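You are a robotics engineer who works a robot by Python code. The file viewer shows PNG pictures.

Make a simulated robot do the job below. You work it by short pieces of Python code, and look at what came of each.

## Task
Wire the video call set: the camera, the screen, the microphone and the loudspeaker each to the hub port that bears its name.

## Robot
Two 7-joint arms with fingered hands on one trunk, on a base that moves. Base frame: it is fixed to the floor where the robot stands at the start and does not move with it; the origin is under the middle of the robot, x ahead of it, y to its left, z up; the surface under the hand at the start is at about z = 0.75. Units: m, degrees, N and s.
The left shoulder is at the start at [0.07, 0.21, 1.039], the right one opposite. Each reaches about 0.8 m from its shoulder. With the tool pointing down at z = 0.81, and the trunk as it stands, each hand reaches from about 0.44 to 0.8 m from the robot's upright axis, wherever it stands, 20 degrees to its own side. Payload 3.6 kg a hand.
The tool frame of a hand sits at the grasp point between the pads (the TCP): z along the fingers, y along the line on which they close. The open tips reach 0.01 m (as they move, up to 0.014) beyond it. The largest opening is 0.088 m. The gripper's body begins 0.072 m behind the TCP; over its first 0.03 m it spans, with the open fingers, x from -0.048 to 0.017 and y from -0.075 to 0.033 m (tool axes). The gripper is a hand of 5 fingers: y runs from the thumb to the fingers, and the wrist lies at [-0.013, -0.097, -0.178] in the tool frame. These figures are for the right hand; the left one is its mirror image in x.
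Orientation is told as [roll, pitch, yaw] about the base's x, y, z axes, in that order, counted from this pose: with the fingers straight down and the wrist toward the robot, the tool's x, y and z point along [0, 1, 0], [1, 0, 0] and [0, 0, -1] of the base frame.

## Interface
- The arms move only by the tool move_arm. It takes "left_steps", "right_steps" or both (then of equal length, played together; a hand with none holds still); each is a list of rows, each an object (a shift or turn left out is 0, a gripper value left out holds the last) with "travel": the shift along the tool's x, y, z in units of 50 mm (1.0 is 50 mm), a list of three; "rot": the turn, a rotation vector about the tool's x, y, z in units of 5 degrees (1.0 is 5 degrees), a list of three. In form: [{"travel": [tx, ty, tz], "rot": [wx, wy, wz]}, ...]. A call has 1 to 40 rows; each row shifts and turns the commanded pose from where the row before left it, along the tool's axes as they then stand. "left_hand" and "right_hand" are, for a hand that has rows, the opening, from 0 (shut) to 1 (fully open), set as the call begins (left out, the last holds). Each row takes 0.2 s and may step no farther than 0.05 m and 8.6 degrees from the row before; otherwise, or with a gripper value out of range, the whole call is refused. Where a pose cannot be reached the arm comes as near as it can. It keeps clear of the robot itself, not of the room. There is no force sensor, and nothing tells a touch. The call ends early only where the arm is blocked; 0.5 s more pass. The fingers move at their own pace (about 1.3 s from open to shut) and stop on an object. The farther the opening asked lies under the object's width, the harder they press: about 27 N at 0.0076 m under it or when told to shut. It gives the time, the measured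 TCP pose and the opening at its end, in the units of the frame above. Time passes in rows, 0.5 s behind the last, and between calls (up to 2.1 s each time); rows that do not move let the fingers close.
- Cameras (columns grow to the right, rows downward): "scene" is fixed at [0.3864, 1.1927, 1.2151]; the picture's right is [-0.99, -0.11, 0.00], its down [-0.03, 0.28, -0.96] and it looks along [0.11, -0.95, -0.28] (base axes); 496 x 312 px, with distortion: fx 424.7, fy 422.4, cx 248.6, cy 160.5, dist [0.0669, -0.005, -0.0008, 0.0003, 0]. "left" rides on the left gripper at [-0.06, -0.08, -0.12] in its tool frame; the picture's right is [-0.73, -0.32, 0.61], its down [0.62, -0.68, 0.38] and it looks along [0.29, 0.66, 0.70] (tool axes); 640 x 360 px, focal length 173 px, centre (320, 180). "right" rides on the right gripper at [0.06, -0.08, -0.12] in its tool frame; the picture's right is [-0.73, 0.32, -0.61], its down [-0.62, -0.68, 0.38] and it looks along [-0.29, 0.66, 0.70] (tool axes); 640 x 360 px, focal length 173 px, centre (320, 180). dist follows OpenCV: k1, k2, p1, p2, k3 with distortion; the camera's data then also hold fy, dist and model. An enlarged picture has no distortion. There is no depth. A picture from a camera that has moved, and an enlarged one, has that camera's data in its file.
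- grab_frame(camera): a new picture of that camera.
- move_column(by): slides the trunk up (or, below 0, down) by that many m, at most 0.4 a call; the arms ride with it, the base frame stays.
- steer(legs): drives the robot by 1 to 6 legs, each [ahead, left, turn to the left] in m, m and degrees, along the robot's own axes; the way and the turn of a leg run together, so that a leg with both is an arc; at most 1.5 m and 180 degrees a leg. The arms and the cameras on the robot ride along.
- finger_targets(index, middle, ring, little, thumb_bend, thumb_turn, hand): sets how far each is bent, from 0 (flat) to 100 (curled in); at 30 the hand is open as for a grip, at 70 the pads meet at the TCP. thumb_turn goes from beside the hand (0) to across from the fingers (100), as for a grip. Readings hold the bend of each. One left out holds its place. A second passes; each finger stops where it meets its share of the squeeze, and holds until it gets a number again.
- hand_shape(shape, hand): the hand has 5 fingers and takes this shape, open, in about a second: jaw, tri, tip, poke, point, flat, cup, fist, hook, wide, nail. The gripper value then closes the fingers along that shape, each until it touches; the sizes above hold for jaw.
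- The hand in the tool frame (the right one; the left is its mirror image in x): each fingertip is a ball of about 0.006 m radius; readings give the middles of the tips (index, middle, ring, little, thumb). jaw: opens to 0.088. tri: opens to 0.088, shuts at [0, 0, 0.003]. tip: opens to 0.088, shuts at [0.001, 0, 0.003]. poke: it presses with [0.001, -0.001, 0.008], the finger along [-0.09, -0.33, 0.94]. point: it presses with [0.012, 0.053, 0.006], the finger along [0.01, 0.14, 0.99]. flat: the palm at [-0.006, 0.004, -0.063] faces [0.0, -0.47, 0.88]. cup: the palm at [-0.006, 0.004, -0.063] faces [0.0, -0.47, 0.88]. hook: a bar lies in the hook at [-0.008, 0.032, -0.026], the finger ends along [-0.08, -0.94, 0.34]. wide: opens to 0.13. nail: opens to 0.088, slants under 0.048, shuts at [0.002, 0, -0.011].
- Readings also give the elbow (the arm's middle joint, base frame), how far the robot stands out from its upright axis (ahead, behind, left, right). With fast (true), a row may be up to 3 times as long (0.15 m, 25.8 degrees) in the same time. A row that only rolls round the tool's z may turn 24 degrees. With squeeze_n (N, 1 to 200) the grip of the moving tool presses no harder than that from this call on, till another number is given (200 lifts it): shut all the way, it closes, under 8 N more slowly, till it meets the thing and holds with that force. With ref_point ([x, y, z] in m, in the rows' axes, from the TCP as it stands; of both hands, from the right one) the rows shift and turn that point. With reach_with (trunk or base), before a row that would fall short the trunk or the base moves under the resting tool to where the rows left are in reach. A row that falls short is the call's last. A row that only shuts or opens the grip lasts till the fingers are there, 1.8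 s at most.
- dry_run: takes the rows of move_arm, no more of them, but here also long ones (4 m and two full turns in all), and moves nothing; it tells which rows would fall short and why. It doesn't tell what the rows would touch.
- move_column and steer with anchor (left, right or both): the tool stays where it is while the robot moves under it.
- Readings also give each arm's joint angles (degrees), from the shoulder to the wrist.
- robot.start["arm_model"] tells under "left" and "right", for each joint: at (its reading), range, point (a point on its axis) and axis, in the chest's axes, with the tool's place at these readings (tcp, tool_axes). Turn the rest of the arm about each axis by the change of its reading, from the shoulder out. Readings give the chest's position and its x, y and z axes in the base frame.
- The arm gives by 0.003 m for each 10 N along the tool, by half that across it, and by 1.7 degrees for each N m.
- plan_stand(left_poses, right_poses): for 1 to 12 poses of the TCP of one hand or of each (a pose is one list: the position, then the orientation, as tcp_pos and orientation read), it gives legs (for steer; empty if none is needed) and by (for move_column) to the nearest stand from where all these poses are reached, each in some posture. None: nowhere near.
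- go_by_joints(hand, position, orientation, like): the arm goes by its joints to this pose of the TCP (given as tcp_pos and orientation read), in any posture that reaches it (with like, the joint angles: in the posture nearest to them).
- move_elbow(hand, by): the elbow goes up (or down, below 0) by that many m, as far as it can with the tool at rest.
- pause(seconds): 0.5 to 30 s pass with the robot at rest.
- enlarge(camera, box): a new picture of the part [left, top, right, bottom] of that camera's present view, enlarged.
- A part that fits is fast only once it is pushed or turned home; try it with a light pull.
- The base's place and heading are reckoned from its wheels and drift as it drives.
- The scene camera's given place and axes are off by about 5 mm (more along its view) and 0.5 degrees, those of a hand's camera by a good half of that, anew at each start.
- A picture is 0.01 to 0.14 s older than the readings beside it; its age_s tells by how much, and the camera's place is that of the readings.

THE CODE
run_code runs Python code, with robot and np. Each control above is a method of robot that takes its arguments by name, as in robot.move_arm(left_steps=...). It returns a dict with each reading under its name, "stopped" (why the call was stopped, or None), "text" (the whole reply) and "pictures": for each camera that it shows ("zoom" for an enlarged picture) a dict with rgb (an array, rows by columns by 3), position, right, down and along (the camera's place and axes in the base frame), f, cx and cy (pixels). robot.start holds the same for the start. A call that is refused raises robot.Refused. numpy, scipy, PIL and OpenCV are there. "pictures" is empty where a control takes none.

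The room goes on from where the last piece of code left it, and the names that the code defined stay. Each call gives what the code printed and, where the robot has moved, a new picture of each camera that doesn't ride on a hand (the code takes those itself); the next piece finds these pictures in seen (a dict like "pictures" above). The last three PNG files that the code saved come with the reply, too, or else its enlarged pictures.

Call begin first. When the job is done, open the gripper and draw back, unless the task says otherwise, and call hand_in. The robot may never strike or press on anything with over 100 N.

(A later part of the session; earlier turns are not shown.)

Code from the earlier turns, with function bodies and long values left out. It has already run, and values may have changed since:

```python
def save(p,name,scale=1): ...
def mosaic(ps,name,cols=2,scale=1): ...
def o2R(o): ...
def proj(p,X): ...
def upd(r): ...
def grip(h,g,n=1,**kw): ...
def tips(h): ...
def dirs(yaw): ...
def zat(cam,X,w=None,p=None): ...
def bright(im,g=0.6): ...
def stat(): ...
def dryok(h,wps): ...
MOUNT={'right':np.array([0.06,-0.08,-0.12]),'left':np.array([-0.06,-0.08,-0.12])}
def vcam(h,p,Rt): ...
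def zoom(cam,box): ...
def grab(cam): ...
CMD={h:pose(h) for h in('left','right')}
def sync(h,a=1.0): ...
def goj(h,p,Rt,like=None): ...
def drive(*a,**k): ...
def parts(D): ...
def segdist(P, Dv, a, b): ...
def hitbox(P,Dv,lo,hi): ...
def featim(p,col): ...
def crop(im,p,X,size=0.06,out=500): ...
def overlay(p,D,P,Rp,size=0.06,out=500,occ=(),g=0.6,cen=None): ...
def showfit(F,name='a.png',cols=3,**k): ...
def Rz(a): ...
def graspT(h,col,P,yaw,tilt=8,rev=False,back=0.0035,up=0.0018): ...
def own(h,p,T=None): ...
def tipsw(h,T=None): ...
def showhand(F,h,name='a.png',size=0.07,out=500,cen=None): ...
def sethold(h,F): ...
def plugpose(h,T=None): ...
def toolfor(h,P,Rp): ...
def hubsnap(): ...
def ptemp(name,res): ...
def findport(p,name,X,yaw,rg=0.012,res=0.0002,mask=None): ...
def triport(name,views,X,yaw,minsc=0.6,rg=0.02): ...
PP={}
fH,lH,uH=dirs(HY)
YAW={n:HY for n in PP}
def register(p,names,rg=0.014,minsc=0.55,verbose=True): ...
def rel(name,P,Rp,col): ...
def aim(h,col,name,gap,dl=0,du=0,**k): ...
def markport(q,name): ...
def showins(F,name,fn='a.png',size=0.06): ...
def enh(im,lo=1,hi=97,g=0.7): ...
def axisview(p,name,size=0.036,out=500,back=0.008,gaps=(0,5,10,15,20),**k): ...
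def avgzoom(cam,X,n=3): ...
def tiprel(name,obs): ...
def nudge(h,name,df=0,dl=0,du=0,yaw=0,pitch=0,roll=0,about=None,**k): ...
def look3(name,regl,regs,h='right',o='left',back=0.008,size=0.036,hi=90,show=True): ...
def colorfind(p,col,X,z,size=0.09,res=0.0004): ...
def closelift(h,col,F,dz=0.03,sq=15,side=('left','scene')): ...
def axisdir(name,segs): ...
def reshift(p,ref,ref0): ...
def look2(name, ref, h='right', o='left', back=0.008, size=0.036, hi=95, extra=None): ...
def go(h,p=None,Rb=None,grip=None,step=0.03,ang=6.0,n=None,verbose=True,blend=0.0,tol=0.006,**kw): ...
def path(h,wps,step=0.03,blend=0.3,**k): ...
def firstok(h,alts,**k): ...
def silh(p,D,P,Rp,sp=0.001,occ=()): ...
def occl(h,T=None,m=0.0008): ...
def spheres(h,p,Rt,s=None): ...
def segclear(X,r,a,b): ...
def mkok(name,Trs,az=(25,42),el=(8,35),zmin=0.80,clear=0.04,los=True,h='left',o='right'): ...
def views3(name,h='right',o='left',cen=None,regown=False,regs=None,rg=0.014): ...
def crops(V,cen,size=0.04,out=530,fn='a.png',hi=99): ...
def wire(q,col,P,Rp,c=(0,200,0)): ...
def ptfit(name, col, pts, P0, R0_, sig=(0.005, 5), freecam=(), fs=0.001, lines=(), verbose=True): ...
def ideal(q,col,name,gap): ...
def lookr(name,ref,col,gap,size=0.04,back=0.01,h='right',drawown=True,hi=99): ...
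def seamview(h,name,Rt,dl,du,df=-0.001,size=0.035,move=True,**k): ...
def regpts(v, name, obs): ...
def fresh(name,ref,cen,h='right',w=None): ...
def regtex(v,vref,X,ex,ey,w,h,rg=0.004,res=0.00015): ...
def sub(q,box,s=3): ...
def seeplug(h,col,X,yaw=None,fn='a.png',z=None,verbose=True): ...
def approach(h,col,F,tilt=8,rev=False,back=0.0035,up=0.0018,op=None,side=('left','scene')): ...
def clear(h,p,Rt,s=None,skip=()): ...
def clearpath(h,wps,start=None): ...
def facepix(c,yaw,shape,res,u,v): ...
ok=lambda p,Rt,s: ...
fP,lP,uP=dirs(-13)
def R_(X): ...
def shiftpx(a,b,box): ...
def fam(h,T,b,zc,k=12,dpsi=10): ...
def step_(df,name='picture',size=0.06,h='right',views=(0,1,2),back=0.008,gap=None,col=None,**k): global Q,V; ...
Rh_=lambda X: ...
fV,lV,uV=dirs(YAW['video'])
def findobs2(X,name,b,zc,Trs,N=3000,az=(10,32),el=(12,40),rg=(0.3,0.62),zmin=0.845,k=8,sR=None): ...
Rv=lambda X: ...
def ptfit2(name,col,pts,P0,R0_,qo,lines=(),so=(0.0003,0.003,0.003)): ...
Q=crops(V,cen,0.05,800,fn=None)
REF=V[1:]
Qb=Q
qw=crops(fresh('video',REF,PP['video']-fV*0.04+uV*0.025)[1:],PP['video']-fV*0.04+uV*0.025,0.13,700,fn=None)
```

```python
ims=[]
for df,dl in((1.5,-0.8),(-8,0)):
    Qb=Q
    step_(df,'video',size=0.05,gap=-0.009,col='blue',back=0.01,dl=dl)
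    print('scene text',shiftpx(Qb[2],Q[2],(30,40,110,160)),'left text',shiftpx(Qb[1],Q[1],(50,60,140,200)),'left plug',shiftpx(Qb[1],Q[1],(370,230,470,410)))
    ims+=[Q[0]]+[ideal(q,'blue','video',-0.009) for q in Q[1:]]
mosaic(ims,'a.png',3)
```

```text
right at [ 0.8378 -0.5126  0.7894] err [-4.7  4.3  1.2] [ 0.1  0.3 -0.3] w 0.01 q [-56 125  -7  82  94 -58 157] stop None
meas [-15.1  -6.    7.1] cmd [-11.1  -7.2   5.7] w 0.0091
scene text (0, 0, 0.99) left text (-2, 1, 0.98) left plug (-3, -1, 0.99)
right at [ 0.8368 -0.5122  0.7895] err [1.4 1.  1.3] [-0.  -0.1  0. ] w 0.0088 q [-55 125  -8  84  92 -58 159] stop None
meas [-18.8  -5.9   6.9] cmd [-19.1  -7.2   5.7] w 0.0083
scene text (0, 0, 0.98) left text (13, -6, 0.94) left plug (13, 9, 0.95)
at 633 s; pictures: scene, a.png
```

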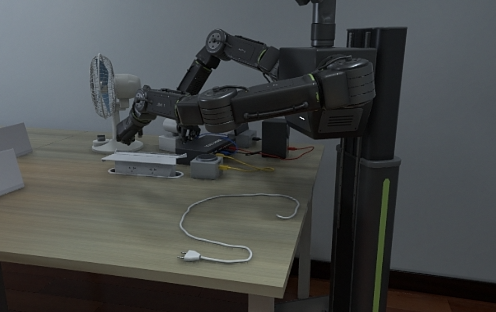

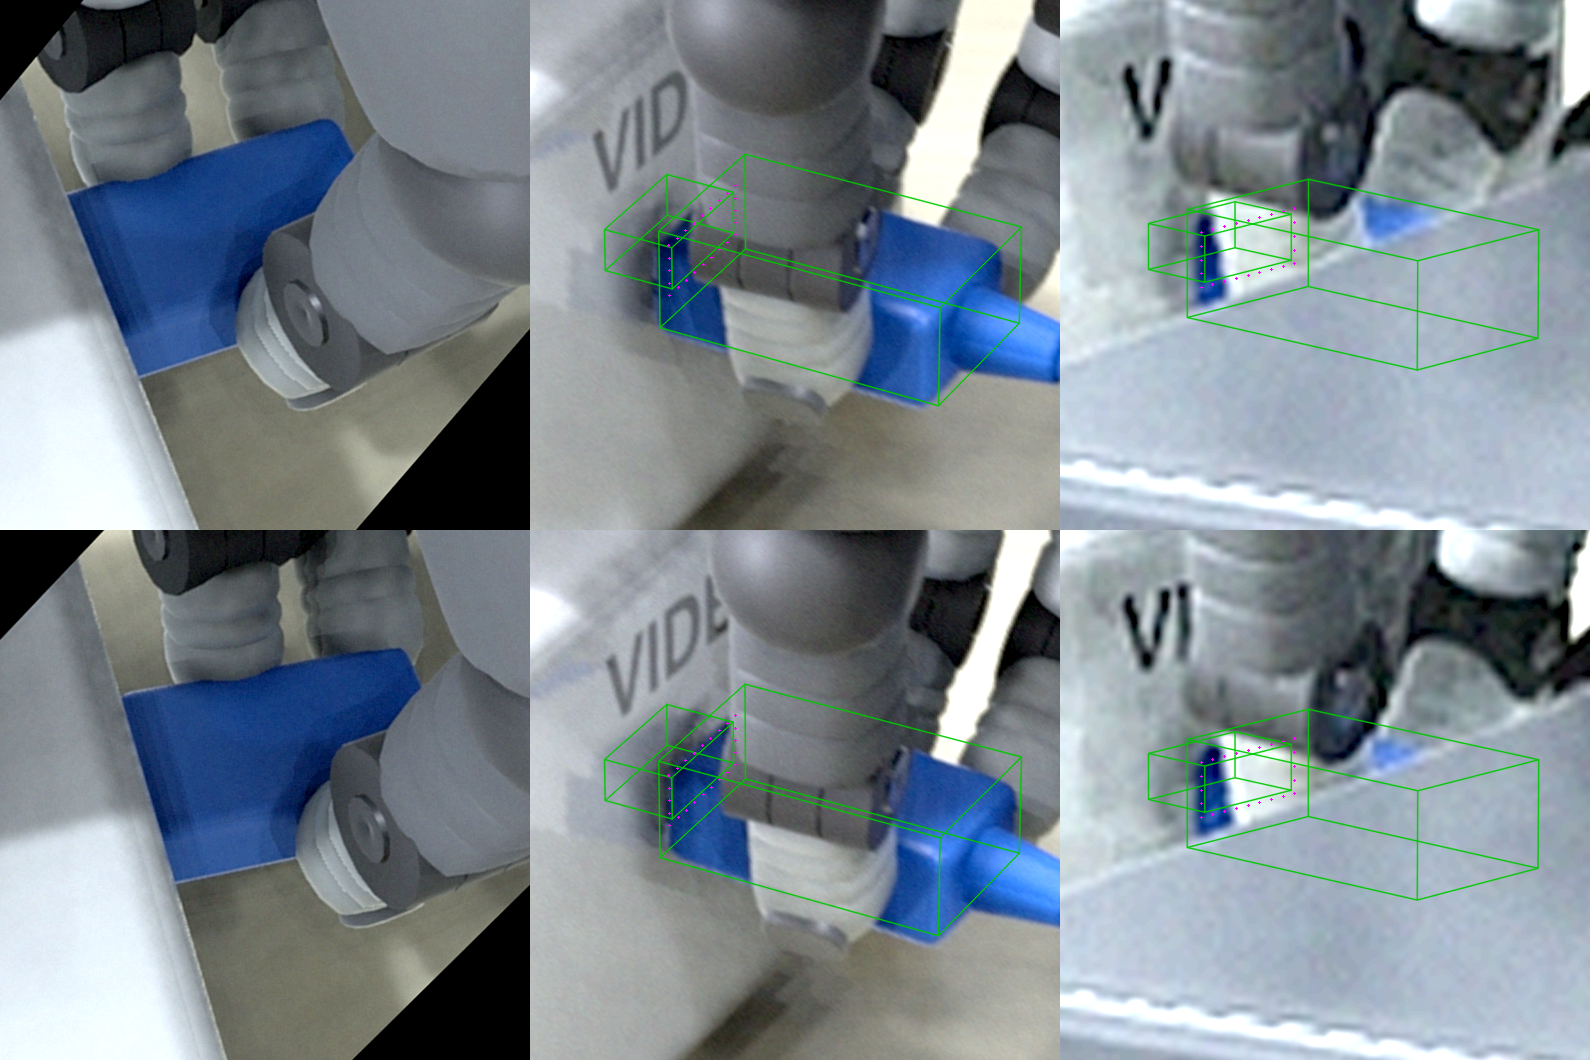

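```python
nudge('right','video',df=2.5,du=0.7,dl=-0.5,n=2,tol=0.02)
grip('right',(0.0168+0.0075)/0.088,3);tips('right')
nudge('right','video',df=-3,du=16,n=4,tol=0.02)
nudge('right','video',df=-6,du=28,step=0.01)
Rt=CMD['right'][1];cpos=CMD['right'][0]+Rt@MOUNT['right'];d=Rz(YAW['video']).T@(cpos-PP['video']);print(d)
upd(robot.pause(seconds=0.5))
q=seamview('right','video',Rt,d[1],d[2],move=False,size=0.04)
V=fresh('video',REF,PP['video']-fV*0.02)
Q=crops(V[1:],PP['video']-fV*0.02,0.09,530,fn=None,hi=97);mosaic([q]+Q,'a.png',3)
```

```text
right at [ 0.8361 -0.5123  0.7895] err [-1.3  2.5  0.6] [ 0.1 -0.1 -0.1] w 0.0088 q [-54 125  -8  84  93 -58 159] stop None
right tri w 0.0226 bend [58.0, 59.0, 95.0, 97.0, 59.0, 100.0] tips [[0.0074, 0.0178, 0.004], [-0.0072, 0.0179, 0.0032], [-0.0218, -0.0056, -0.0468], [-0.0296, -0.0074, -0.0521], [-0.0008, -0.0198, 0.0032]]
right at [ 0.8347 -0.5137  0.8043] err [-0.1 -0.3 -0.6] [ 0.2  0.1 -0.1] w 0.0226 q [-50 125 -11  86  92 -60 158] stop None
right at [ 0.8287 -0.5089  0.832 ] err [-0.8  1.7 -0.9] [ 0.2 -0.  -0.1] w 0.0226 q [-42 127 -16  90  93 -61 158] stop None
[0.0077 0.0797 0.1756]
at 638 s; pictures: scene, a.png
```

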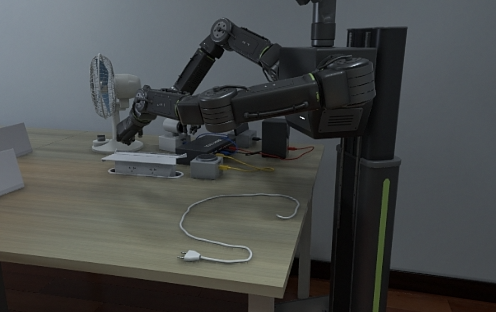

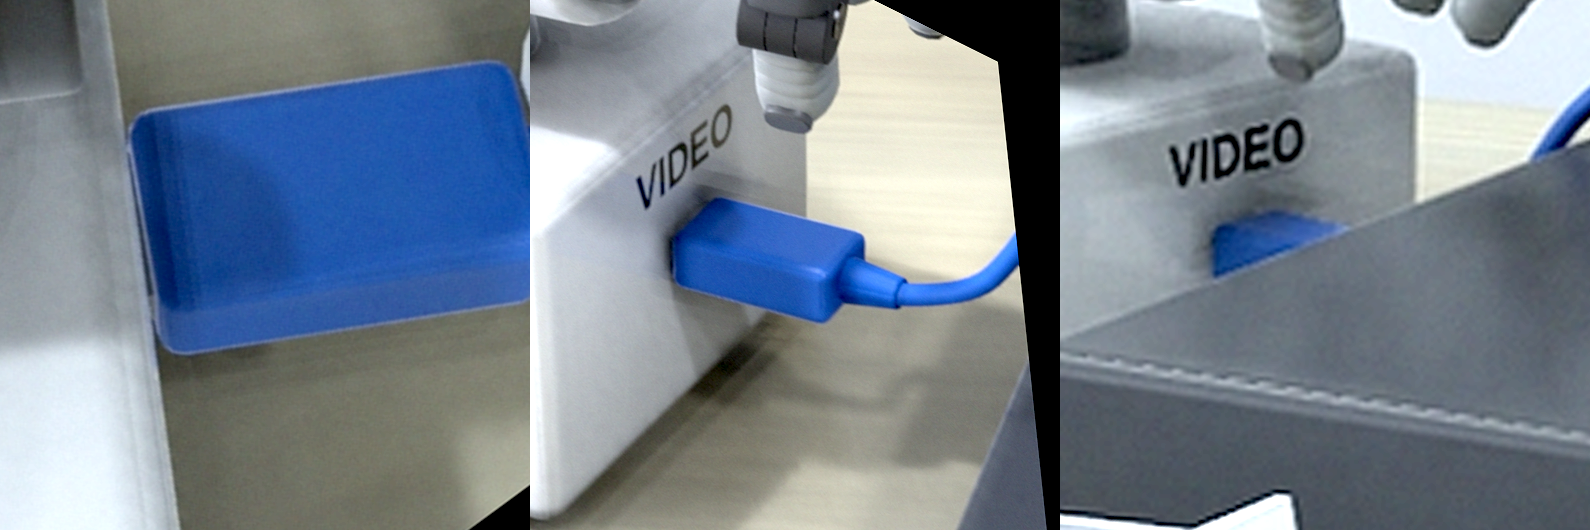

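```python
qs_=[]
for df in(0.001,-0.004):
    qs_.append(seamview('right','video',Rt,d[1],d[2],df=df,size=0.03))
mosaic(qs_,'a.png',2,1)
```

```text
right at [ 0.8229 -0.5067  0.8324] err [-0.7  0.8 -0.5] [ 0.2 -0.  -0.1] w 0.0226 q [-41 127 -16  92  93 -61 159] stop None
right at [ 0.8195 -0.5049  0.8334] err [0.4 0.3 0.5] [ 0.1  0.  -0.1] w 0.0226 q [-41 127 -17  93  92 -61 160] stop None
at 640 s; pictures: scene, a.png
```

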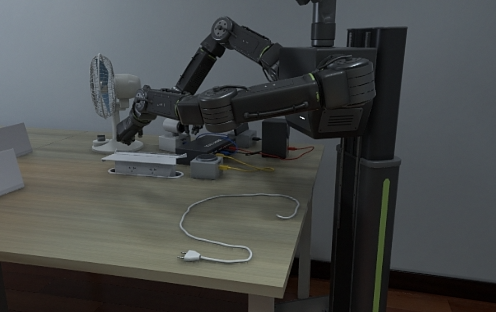

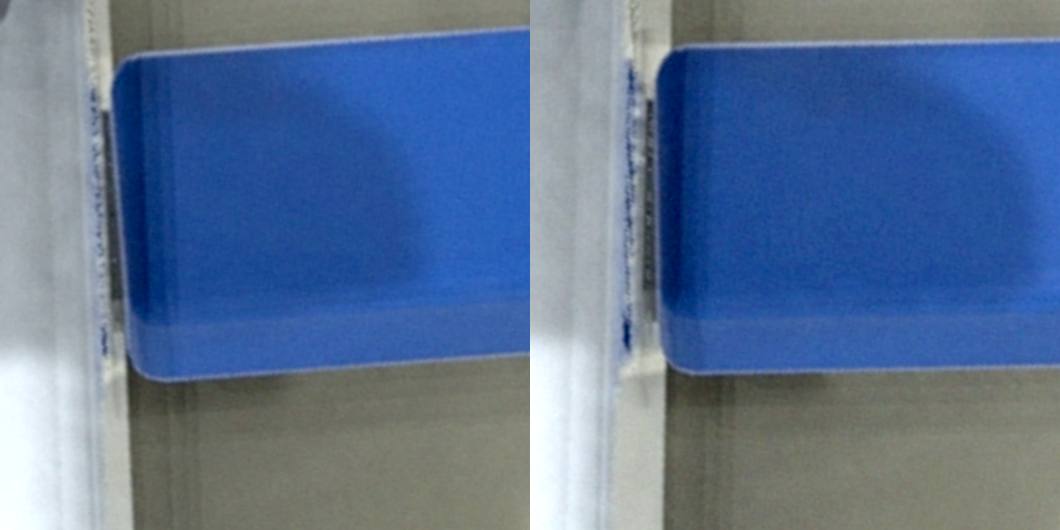

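```python
pn=PP['video']+fV*-0.019+lV*-0.0043+uV*0.0072
go('right',pn+uV*0.02-fV*0.002,step=0.01,grip=0.0255/0.088);go('right',pn,step=0.005)
upd(robot.pause(seconds=0.5))
V=fresh('video',REF,PP['video']-fV*0.014)
Q=crops(V,PP['video']-fV*0.014,0.06,530,fn='a.png',hi=97);tips('right')
```

```text
right at [ 0.832  -0.5085  0.8093] err [-3.1  1.2 -0.4] [ 0.1  0.1 -0.1] w 0.0231 q [-49 126 -11  87  93 -60 159] stop None
right at [ 0.8359 -0.5108  0.7882] err [-1.  -0.1 -1.5] [ 0.1  0.1 -0.1] w 0.0231 q [-55 125  -8  84  92 -59 159] stop None
right tri w 0.0231 bend [58.0, 58.0, 95.0, 96.0, 59.0, 100.0] tips [[0.0074, 0.0178, 0.004], [-0.0069, 0.0179, 0.0029], [-0.0218, -0.0056, -0.0468], [-0.0296, -0.0074, -0.0521], [-0.0008, -0.0198, 0.0032]]
at 643 s; pictures: scene, a.png
```

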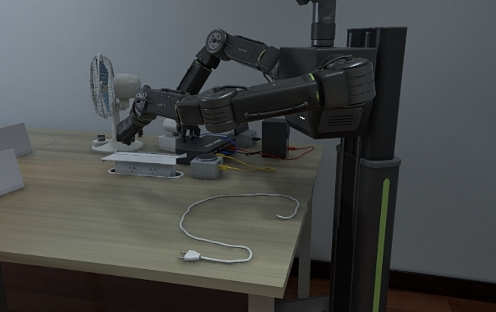

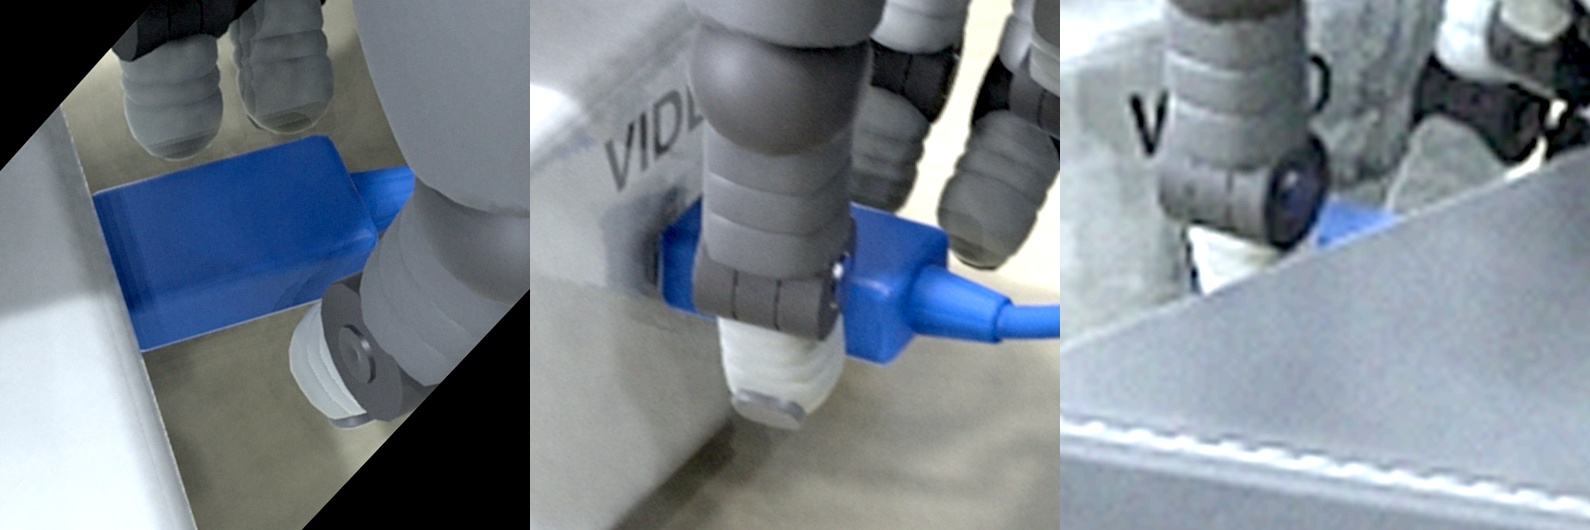

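```python
nudge('right','video',du=0.7,n=1)
grip('right',0.0,squeeze_n=15);grip('right',0.0,2)
step_(0.1,'video',size=0.05,back=0.01);Qb=Q
step_(5.5,'video',size=0.05,back=0.01,du=-0.5)
print('scene text',shiftpx(Qb[2],Q[2],(30,40,110,160)),'left text',shiftpx(Qb[1],Q[1],(50,60,140,200)),'left plug',shiftpx(Qb[1],Q[1],(370,230,470,410)))
mosaic(Qb+Q,'a.png',3)
```

```text
right at [ 0.8354 -0.5099  0.7886] err [-1.5  0.8 -1.8] [0.  0.2 0. ] w 0.0231 q [-54 125  -8  84  92 -59 159] stop None
right at [ 0.835  -0.5103  0.7888] err [-2.   0.4 -1.6] [ 0.   0.2 -0.2] w 0.0078 q [-54 125  -8  84  92 -59 160] stop None
meas [-20.8  -4.8   6.3] cmd [-18.9  -4.3   7.9] w 0.0078
right at [ 0.8372 -0.5118  0.7899] err [-4.6  1.5  0. ] [ 0.1  0.3 -0.4] w 0.0071 q [-56 125  -7  83  93 -59 158] stop None
meas [-18.1  -5.1   7.3] cmd [-13.4  -4.3   7.4] w 0.0072
scene text (0, 0, 0.98) left text (-11, 6, 0.96) left plug (-22, 0, 0.92)
at 649 s; pictures: scene, a.png
```

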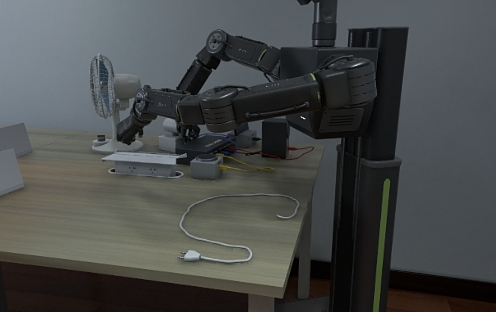

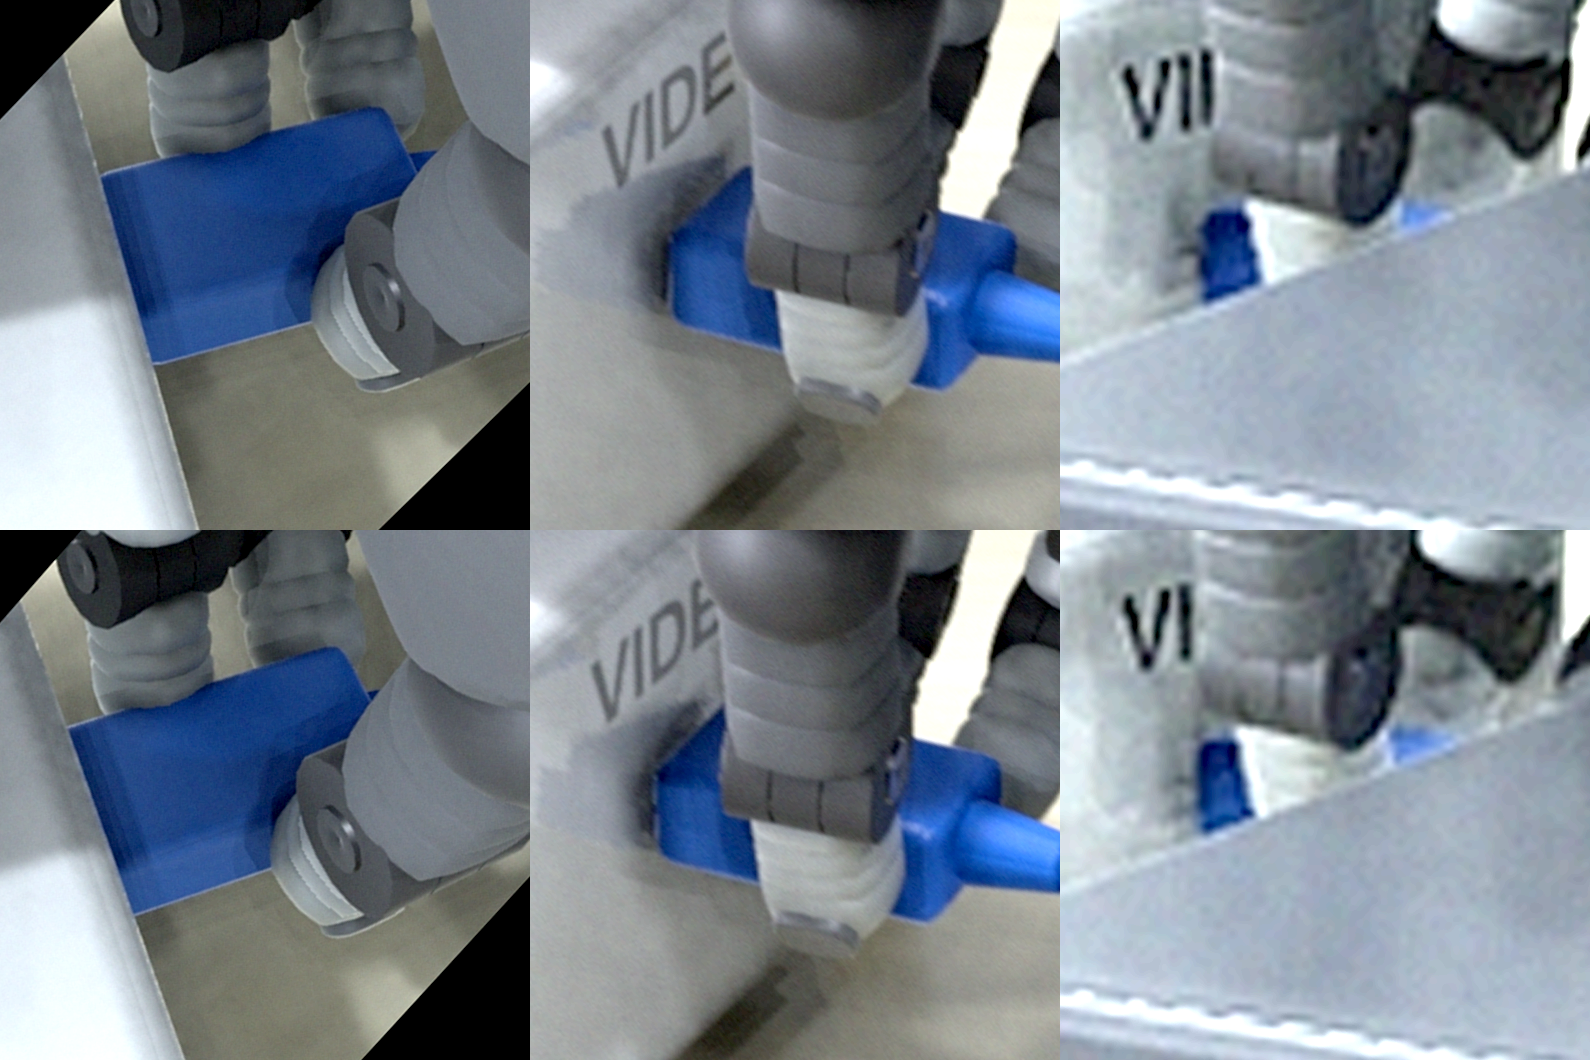

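```python
Qb=Q
step_(2.0,'video',size=0.05,back=0.01,du=-0.5,dl=-0.5)
print('scene text',shiftpx(Qb[2],Q[2],(30,40,110,160)),'left text',shiftpx(Qb[1],Q[1],(50,60,140,200)),'left plug',shiftpx(Qb[1],Q[1],(370,230,470,410)))
nudge('right','video',df=-4.0,n=3,tol=0.02)
grip('right',(0.0168+0.008)/0.088,3)
nudge('right','video',df=-4,du=16,n=4,tol=0.02)
nudge('right','video',df=-6,du=27,step=0.01)
qs_=[]
for df in(0.002,-0.002):
    qs_.append(seamview('right','video',Rt,d[1],d[2],df=df,size=0.03))
V=fresh('video',REF,PP['video']-fV*0.02)
mosaic(qs_+crops(V[1:2],PP['video']-fV*0.015,0.06,530,fn=None,hi=97),'a.png',3)
```

```text
right at [ 0.8389 -0.5117  0.7901] err [-4.5  3.   0.7] [ 0.1  0.3 -0.3] w 0.0096 q [-56 125  -7  82  93 -59 158] stop None
meas [-16.6  -4.3   7.5] cmd [-11.4  -4.8   6.9] w 0.0096
scene text (-13, -2, 0.96) left text (-14, 0, 0.97) left plug (-23, 1, 0.98)
right at [ 0.8386 -0.5107  0.7898] err [-1.2  2.1  0.4] [ 0.1  0.  -0.3] w 0.0096 q [-56 125  -7  83  93 -59 158] stop None
right at [ 0.8367 -0.5099  0.8045] err [ 0.4  1.  -0.9] [ 0.1  0.2 -0.1] w 0.025 q [-51 126 -11  86  93 -59 158] stop None
right at [ 0.8308 -0.5095  0.8317] err [-0.2 -1.4 -0.7] [ 0.1  0.1 -0.1] w 0.025 q [-43 126 -15  90  93 -62 158] stop None
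right at [ 0.8249 -0.5078  0.8314] err [ 0.5  0.2 -1.5] [ 0.2  0.2 -0.1] w 0.025 q [-41 127 -16  92  92 -61 159] stop None
right at [ 0.8204 -0.5053  0.8317] err [-0.5  0.8 -1.2] [ 0.   0.2 -0.2] w 0.025 q [-41 127 -17  93  92 -61 160] stop None
at 658 s; pictures: scene, a.png
```

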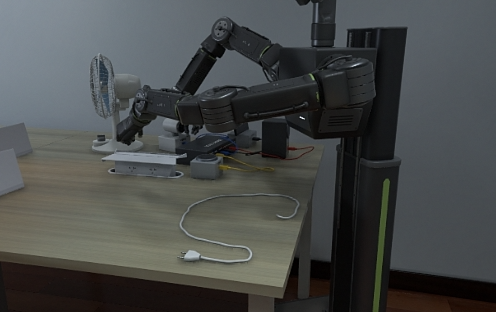

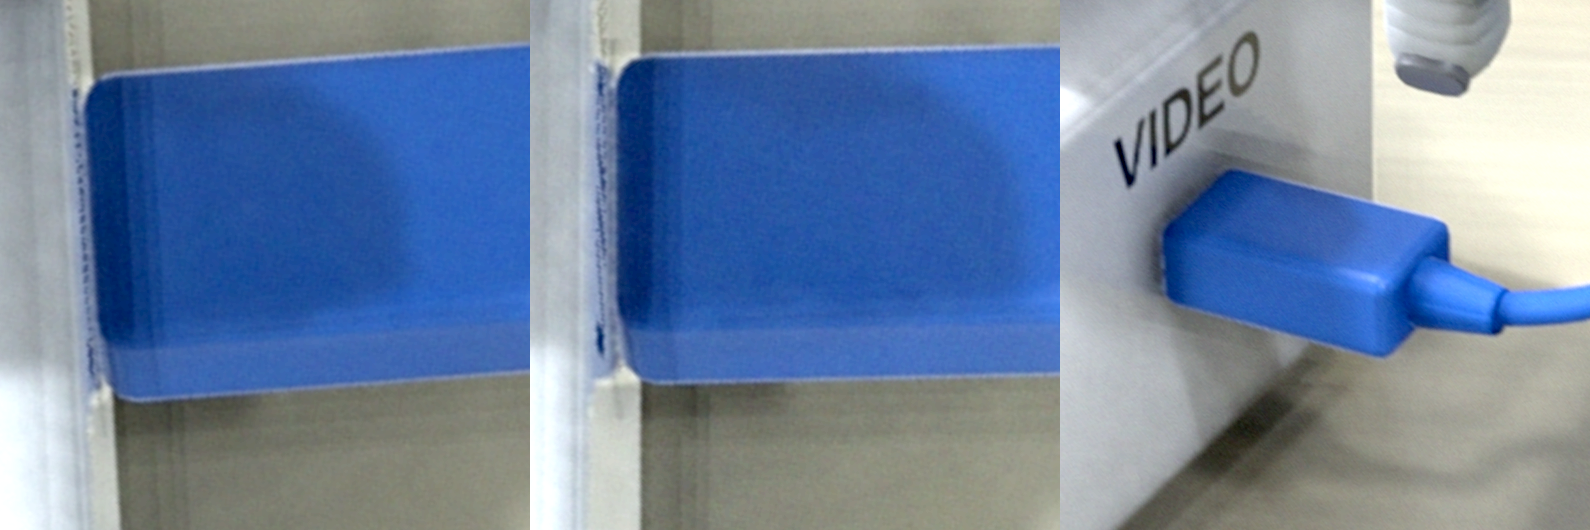

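```python
sync('right');sync('left');p0,Ra=CMD['right']
firstok('left',[[([0.80,0.17,0.98],[-22,5,22]),([0.66,0.45,1.03],[0,-10,27])]])
firstok('right',[[(p0+[-0.012,0.006,0.07],Ra),([0.80,-0.46,0.96],[8,0,-105])]])
z=zoom('scene',[150,85,310,186]);save(dict(rgb=bright(z['rgb'])),'c.png',2)
pr=grab('right');save(dict(rgb=bright(pr['rgb'])),'b.png',2);stat()
```

```text
left at [0.8009 0.17   0.9788] err [ 0.9  0.  -1.2] [-0.2 -0.2 -0.1] w 0.0246 q [ 92  31 -86  98  67 -65  80] stop None
left at [0.6595 0.4526 1.0318] err [-0.5  2.6  1.8] [-0.1  0.2 -0.2] w 0.0246 q [100  72 -87 114  63 -69  51] stop None
right at [ 0.8065 -0.4984  0.9032] err [-1.6  0.8  1.5] [-0.  -0.1  0.1] w 0.025 q [-25 131 -25 100  95 -66 155] stop None
right at [ 0.7998 -0.4604  0.9586] err [-0.2 -0.4 -1.4] [-0.1 -0.2  0.2] w 0.025 q [-12 137 -27 109  97 -66 145] stop None
left [0.6601, 0.4509, 1.032] [0.0, -9.8, 26.8] q [100.3, 72.0, -87.3, 114.3, 62.8, -68.8, 51.5] elb [0.2594, 0.4776, 1.1379] w 0.0246
right [0.7998, -0.4604, 0.9586] [8.2, 0.0, -104.8] q [-11.8, 137.4, -27.3, 108.8, 96.9, -65.8, 144.9] elb [0.562, -0.3919, 1.3209] w 0.025
base [0.2746, -0.0458, 22.2] chest [0.2753, -0.0486, 1.1139] t 666.8
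at 667 s; pictures: scene, c.png, b.png
```

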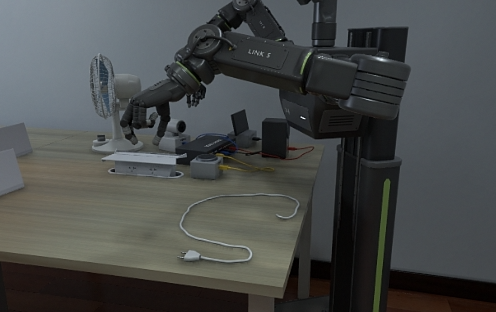

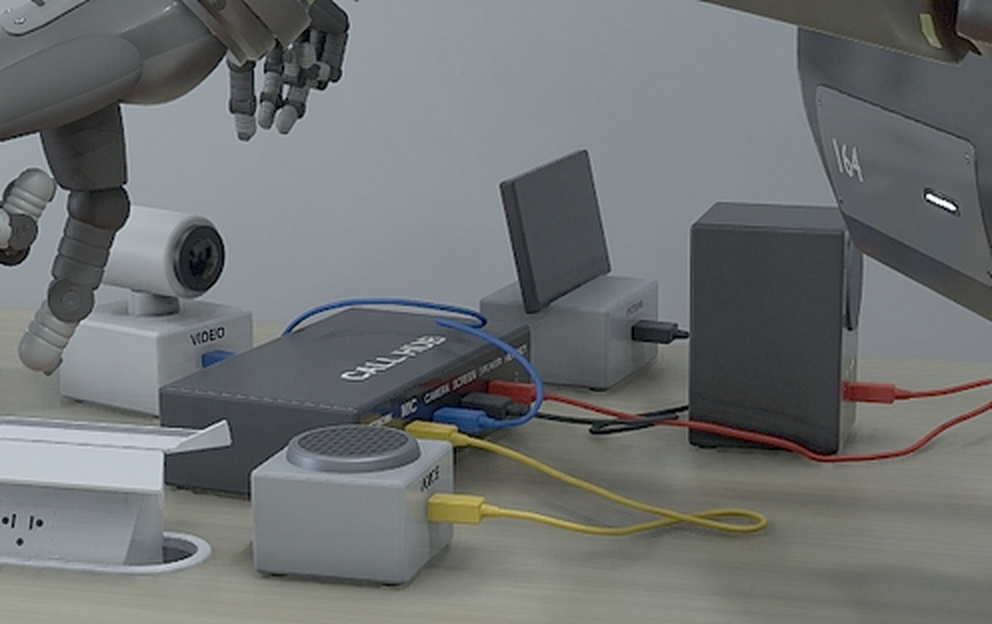

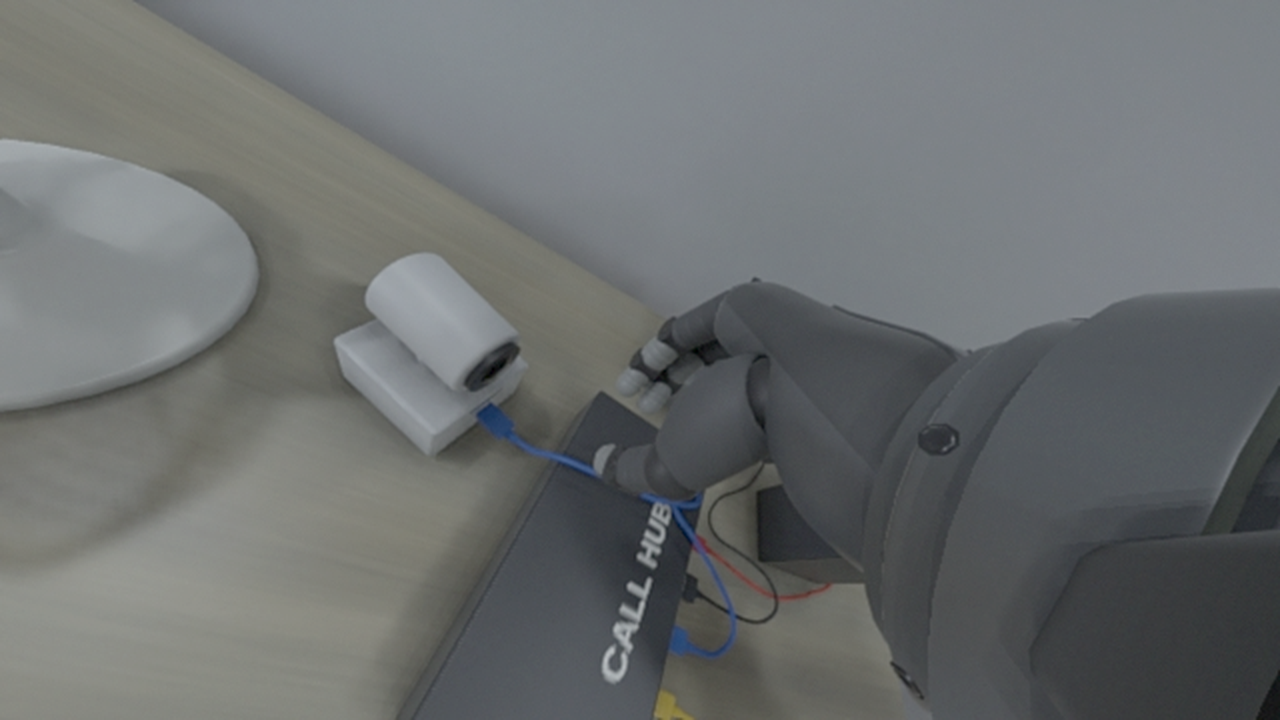

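```python
upd(robot.move_column(by=0.07));sync('left');sync('right')
drive(0.10,0.03,22);stat()
Rt=o2R([4,0,-85]);c=PP['hSCR']+lH*0.09+uP*0.26+fH*0.0;p=c-Rt@MOUNT['right']
print(p,clear('right',p,Rt))
path('right',[(p,Rt)]);upd(robot.pause(seconds=0.5))
qs_=[seamview('right',n,Rt,0,0,move=False,size=0.04) for n in('hMIC','hCAM','hSCR','hSPK')]
mosaic(qs_,'a.png',2)
```

```text
base [0.1066, 0.0246, 21.8] stop None
left [0.4924, 0.5202, 1.1022] [0.1, -9.8, 26.7] q [102.2, 72.0, -89.6, 114.4, 62.7, -68.1, 52.0] elb [0.0949, 0.5499, 1.2125] w 0.0246
right [0.6283, -0.3908, 1.0299] [8.2, -0.1, -105.1] q [-11.9, 137.7, -27.5, 108.9, 97.2, -65.4, 144.9] elb [0.3904, -0.3232, 1.3914] w 0.025
base [0.1066, 0.0246, 21.8] chest [0.105, 0.0224, 1.183] t 671.3
[ 0.6435 -0.4198  0.9176] {}
right at [ 0.6407 -0.4199  0.9193] err [-2.8 -0.1  1.7] [-0.1 -0.   0.1] w 0.025 q [-22 123 -28 105  74 -54 140] stop None
at 673 s; pictures: scene, a.png
```

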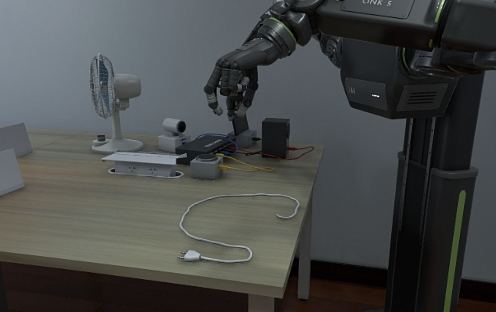

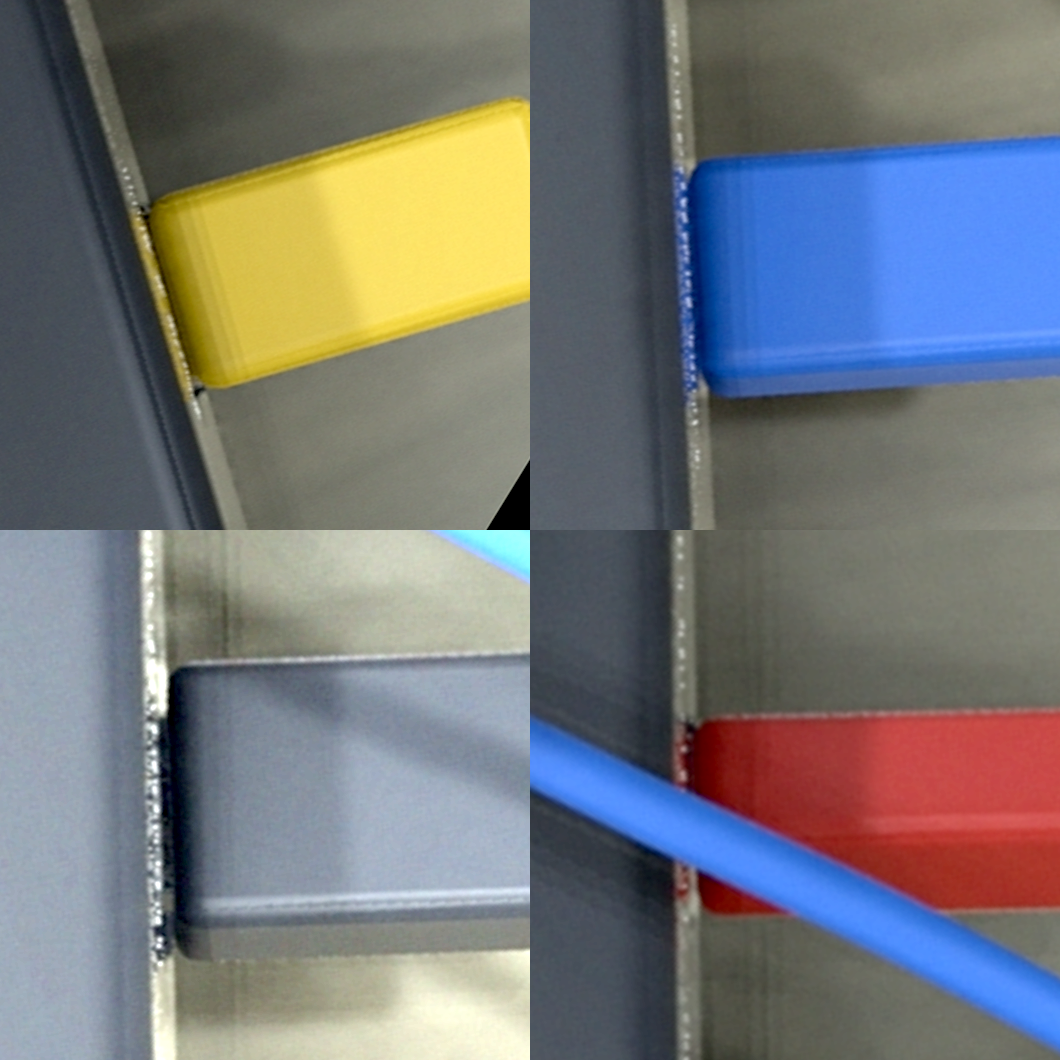

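```python
c=PP['hSCR']+lH*0.075+uP*0.235+fH*0.0075;p=c-Rt@MOUNT['right']
path('right',[(p,Rt)]);upd(robot.pause(seconds=0.5))
qs_=[seamview('right',n,Rt,0,0,move=False,size=0.028) for n in('hMIC','hCAM','hSCR','hSPK')]
mosaic(qs_,'a.png',2,1)
```

```text
right at [ 0.6468 -0.436   0.8934] err [0.3 0.3 0.8] [-0.1 -0.1  0.1] w 0.025 q [-26 118 -26 100  71 -53 139] stop None
at 675 s; pictures: scene, a.png
```

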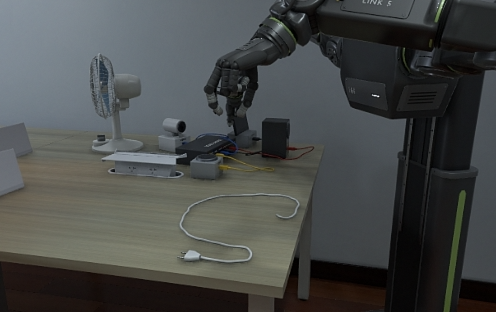

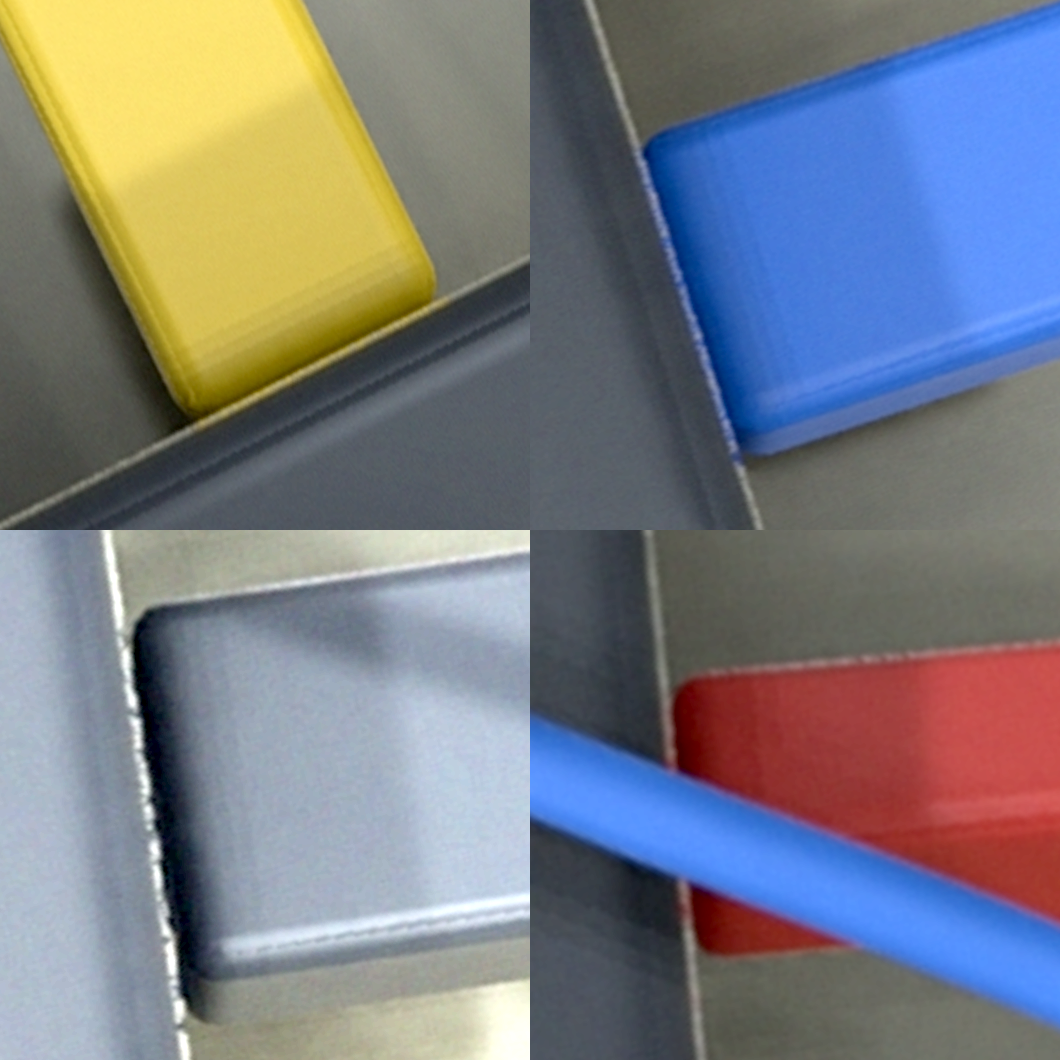

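```python
sync('right');ims=[]
f_,l_,u_=dirs(-7)
Rt=o2R([0,0,-55]);c=PP['voice']+l_*0.05+u_*0.27+f_*0.005;p=c-Rt@MOUNT['right'];print(p,proj(vcam('right',p,Rt),PP['voice']))
firstok('right',[[(CMD['right'][0]+[0,0.02,0.04],CMD['right'][1]),(p,Rt)]]);upd(robot.pause(seconds=0.5))
ims.append(seamview('right','voice',Rt,0,0,move=False,size=0.04))
alts=[]
for o in([0,0,-60],[0,0,-45],[0,-10,-70]):
    Rt=o2R(o);c=PP['sound']+l_*0.13+u_*0.31+f_*-0.001;p=c-Rt@MOUNT['right'];print(p,proj(vcam('right',p,Rt),PP['sound']),clear('right',p,Rt),dryok('right',[(p,Rt)])[:140])
mosaic(ims,'a.png',1)
```

```text
[ 0.6509 -0.2441  0.9325] [[221.1334 261.1157]]
right at [ 0.6468 -0.4173  0.9329] err [-0.2 -1.  -0.5] [-0.  0. -0.] w 0.025 q [-20 124 -28 104  76 -55 138] stop None
right at [ 0.6514 -0.2438  0.9308] err [ 0.5  0.3 -1.7] [-0.3 -0.2  0. ] w 0.025 q [-34 132  -4 120  66 -60 140] stop None
[ 0.4163 -0.4533  0.9745] [[264.4588 234.073 ]] {} right hand would fall short: row 1 (row 1: joint 2 at its end (1 is at the shoulder); short by 0.016 m and 0.0 degrees; another posture of t
[ 0.4424 -0.453   0.9745] [[268.7331 253.7553]] {} right hand would fall short: row 1 (row 1: joint 2 at its end (1 is at the shoulder); short by 0.006 m and 0.0 degrees; another posture of t
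[ 0.406  -0.4681  0.9903] [[236.8914 253.0407]] {} right hand would fall short: row 1 (row 1: joint 4 at its end (1 is at the shoulder); short by 0.109 m and 6.0 degrees; the last pose is in
at 678 s; pictures: scene, a.png
```

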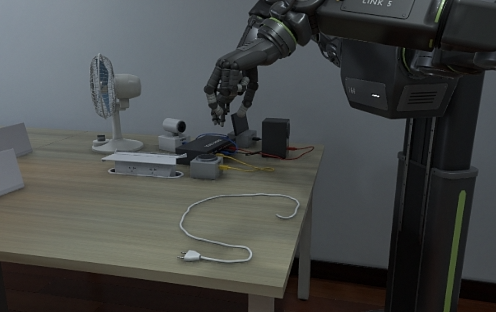

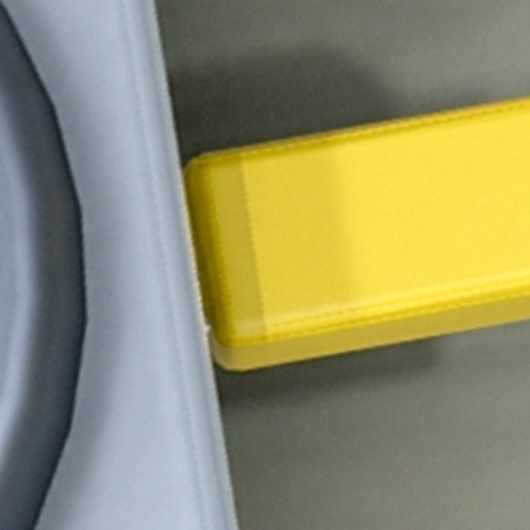

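```python
go('right',CMD['right'][0]-f_*0.006);upd(robot.pause(seconds=0.5))
ims=[seamview('right','voice',Rt,0,0,move=False,size=0.04)]
path('right',[(CMD['right'][0]+[0,0,0.07],CMD['right'][1])])
drive(-0.03,0.05,10);stat()
alts=[]
for o in([0,0,-45],[0,0,-60],[0,0,-30]):
    Rt=o2R(o);c=PP['sound']+l_*0.13+u_*0.31+f_*-0.001;p=c-Rt@MOUNT['right'];alts.append([(p,Rt)])
firstok('right',alts);upd(robot.pause(seconds=0.5))
ims.append(seamview('right','sound',Rt,0,0,move=False,size=0.04))
zs=zat('scene',PP['sound']);ims+=crops([zs],PP['sound']-f_*0.01,0.07,530,fn=None)
mosaic(ims,'a.png',3)
```

```text
right at [ 0.6476 -0.2436  0.9313] err [ 2.5 -0.3 -0.7] [-0.1 -0.2  0. ] w 0.025 q [-33 132  -4 122  65 -60 140] stop None
right at [ 0.6451 -0.2428  1.0003] err [-0.   0.5 -1.7] [ 0.1 -0.2 -0.1] w 0.025 q [-18 131  -6 124  75 -66 128] stop None
base [-0.0286, 0.0459, 10.4] stop None
left [0.4509, 0.4558, 1.1013] [0.1, -9.9, 15.3] q [102.2, 72.0, -89.6, 114.4, 62.7, -68.1, 52.0] elb [0.0672, 0.5644, 1.2083] w 0.0246
right [0.4475, -0.3238, 1.0009] [0.0, 0.0, -66.5] q [-17.7, 131.1, -6.3, 124.0, 74.7, -65.9, 128.4] elb [0.2037, -0.3615, 1.3652] w 0.025
base [-0.0286, 0.0459, 10.4] chest [-0.0284, 0.0465, 1.1844] t 683.2
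right at [ 0.4426 -0.4506  0.9751] err [0.2 2.4 0.6] [-0.3  0.  -0.2] w 0.025 q [  0 126 -39 114  61 -36 100] stop None
at 685 s; pictures: scene, a.png
```

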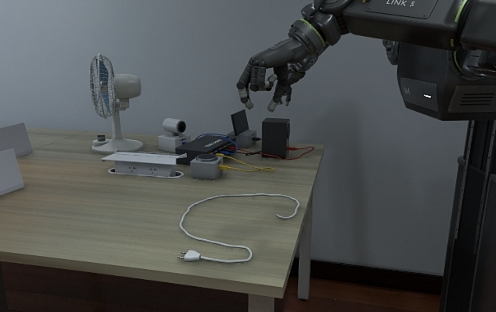

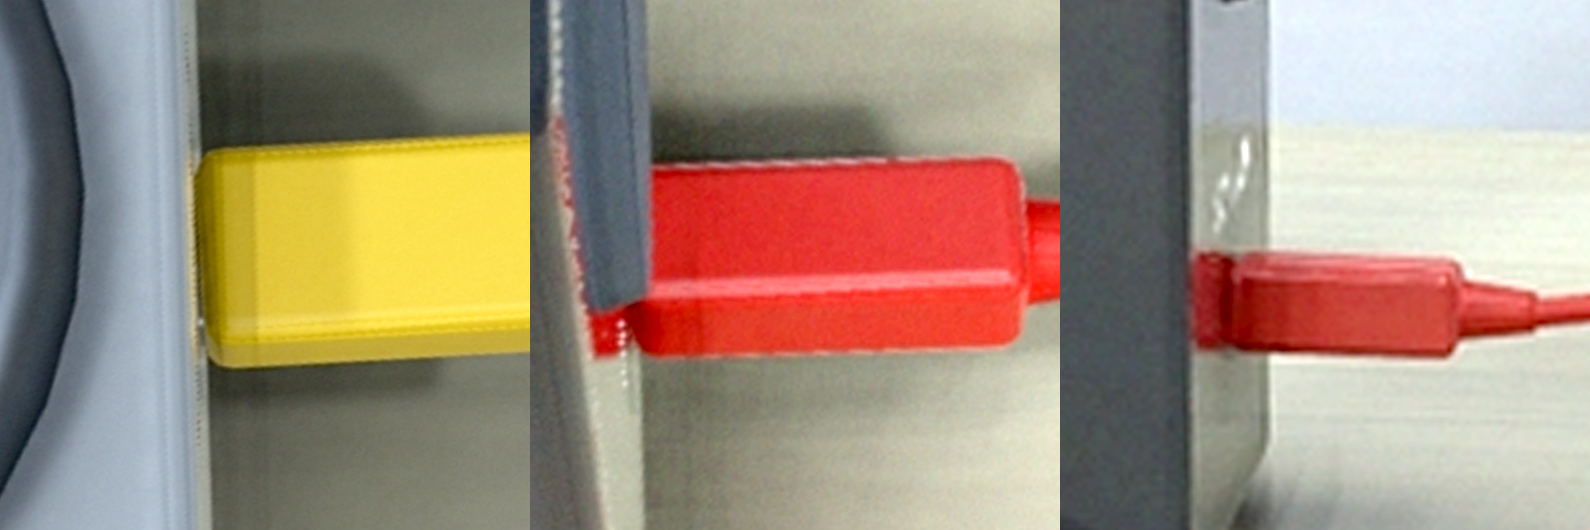

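```python
sync('right');alts=[]
for o in([0,0,-60],[0,0,-75],[0,0,-45]):
    Rt=o2R(o);c=PP['picture']+lP*0.27+uP*0.33+fP*0.0;p=c-Rt@MOUNT['right'];print(proj(vcam('right',p,Rt),PP['picture']),clear('right',p,Rt))
Rt=o2R([0,0,-60]);c=PP['picture']+lP*0.27+uP*0.33
cands=[]
for o in([0,0,-60],[0,-10,-120],[0,0,-120],[0,0,-100],[-10,-10,-110],[0,0,-30]):
    Rt=o2R(o);p=c-Rt@MOUNT['right'];print(o,np.round(p,3),np.round(proj(vcam('right',p,Rt),PP['picture'])[0]),dryok('right',[(p,Rt)])[:60])
```

```text
[[318.6936 224.7342]] {}
[[307.1002 197.592 ]] {}
[[325.2547 256.1934]] {}
[0, 0, -60] [ 0.622 -0.48   0.993] [319. 225.] every row is in reach
[0, -10, -120] [ 0.533 -0.437  1.009] [216. 160.] every row is in reach
[0, 0, -120] [ 0.542 -0.42   0.993] [240. 135.] every row is in reach
[0, 0, -100] [ 0.561 -0.449  0.993] [277. 160.] every row is in reach
[-10, -10, -110] [ 0.526 -0.445  1.021] [213. 149.] every row is in reach
[0, 0, -30] [ 0.674 -0.473  0.993] [326. 293.] every row is in reach
at 685 s; pictures: scene
```

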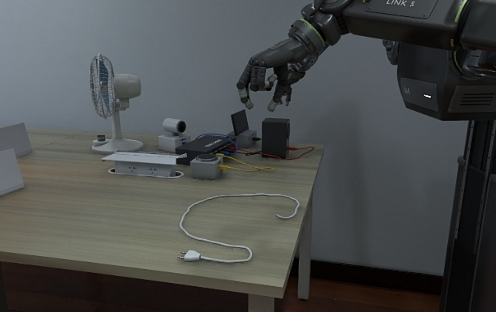

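```python
Rt=o2R([0,0,-100]);p=c-Rt@MOUNT['right'];clearpath('right',[(p,Rt)])
path('right',[(p,Rt)]);upd(robot.pause(seconds=0.5))
q=seamview('right','picture',Rt,0,0,move=False,size=0.045)
sync('left');firstok('left',[[([0.42,0.52,1.10],[0,-10,25])]])
zs=zat('scene',PP['hSCR']+lH*0.02);q2=crops([zs],PP['hSCR']+lH*0.02-fH*0.01,0.13,530,fn=None,hi=97)
zv_=zat('scene',PP['video']);q3=crops([zv_],PP['video']-fV*0.02+uV*0.02,0.13,530,fn=None)
mosaic([q]+q2+q3,'a.png',3)
```

```text
[ 0.561 -0.449  0.993] {}
right at [ 0.5612 -0.4498  0.9939] err [-0.2 -0.6  0.4] [ 0.3 -0.1  0.1] w 0.025 q [-52 133  11  68 100 -73 115] stop None
left at [0.4191 0.5198 1.0992] err [-0.9 -0.2 -0.8] [-0.2  0.1 -0.4] w 0.0246 q [101  80 -88 114  61 -70  53] stop None
at 690 s; pictures: scene, a.png
```

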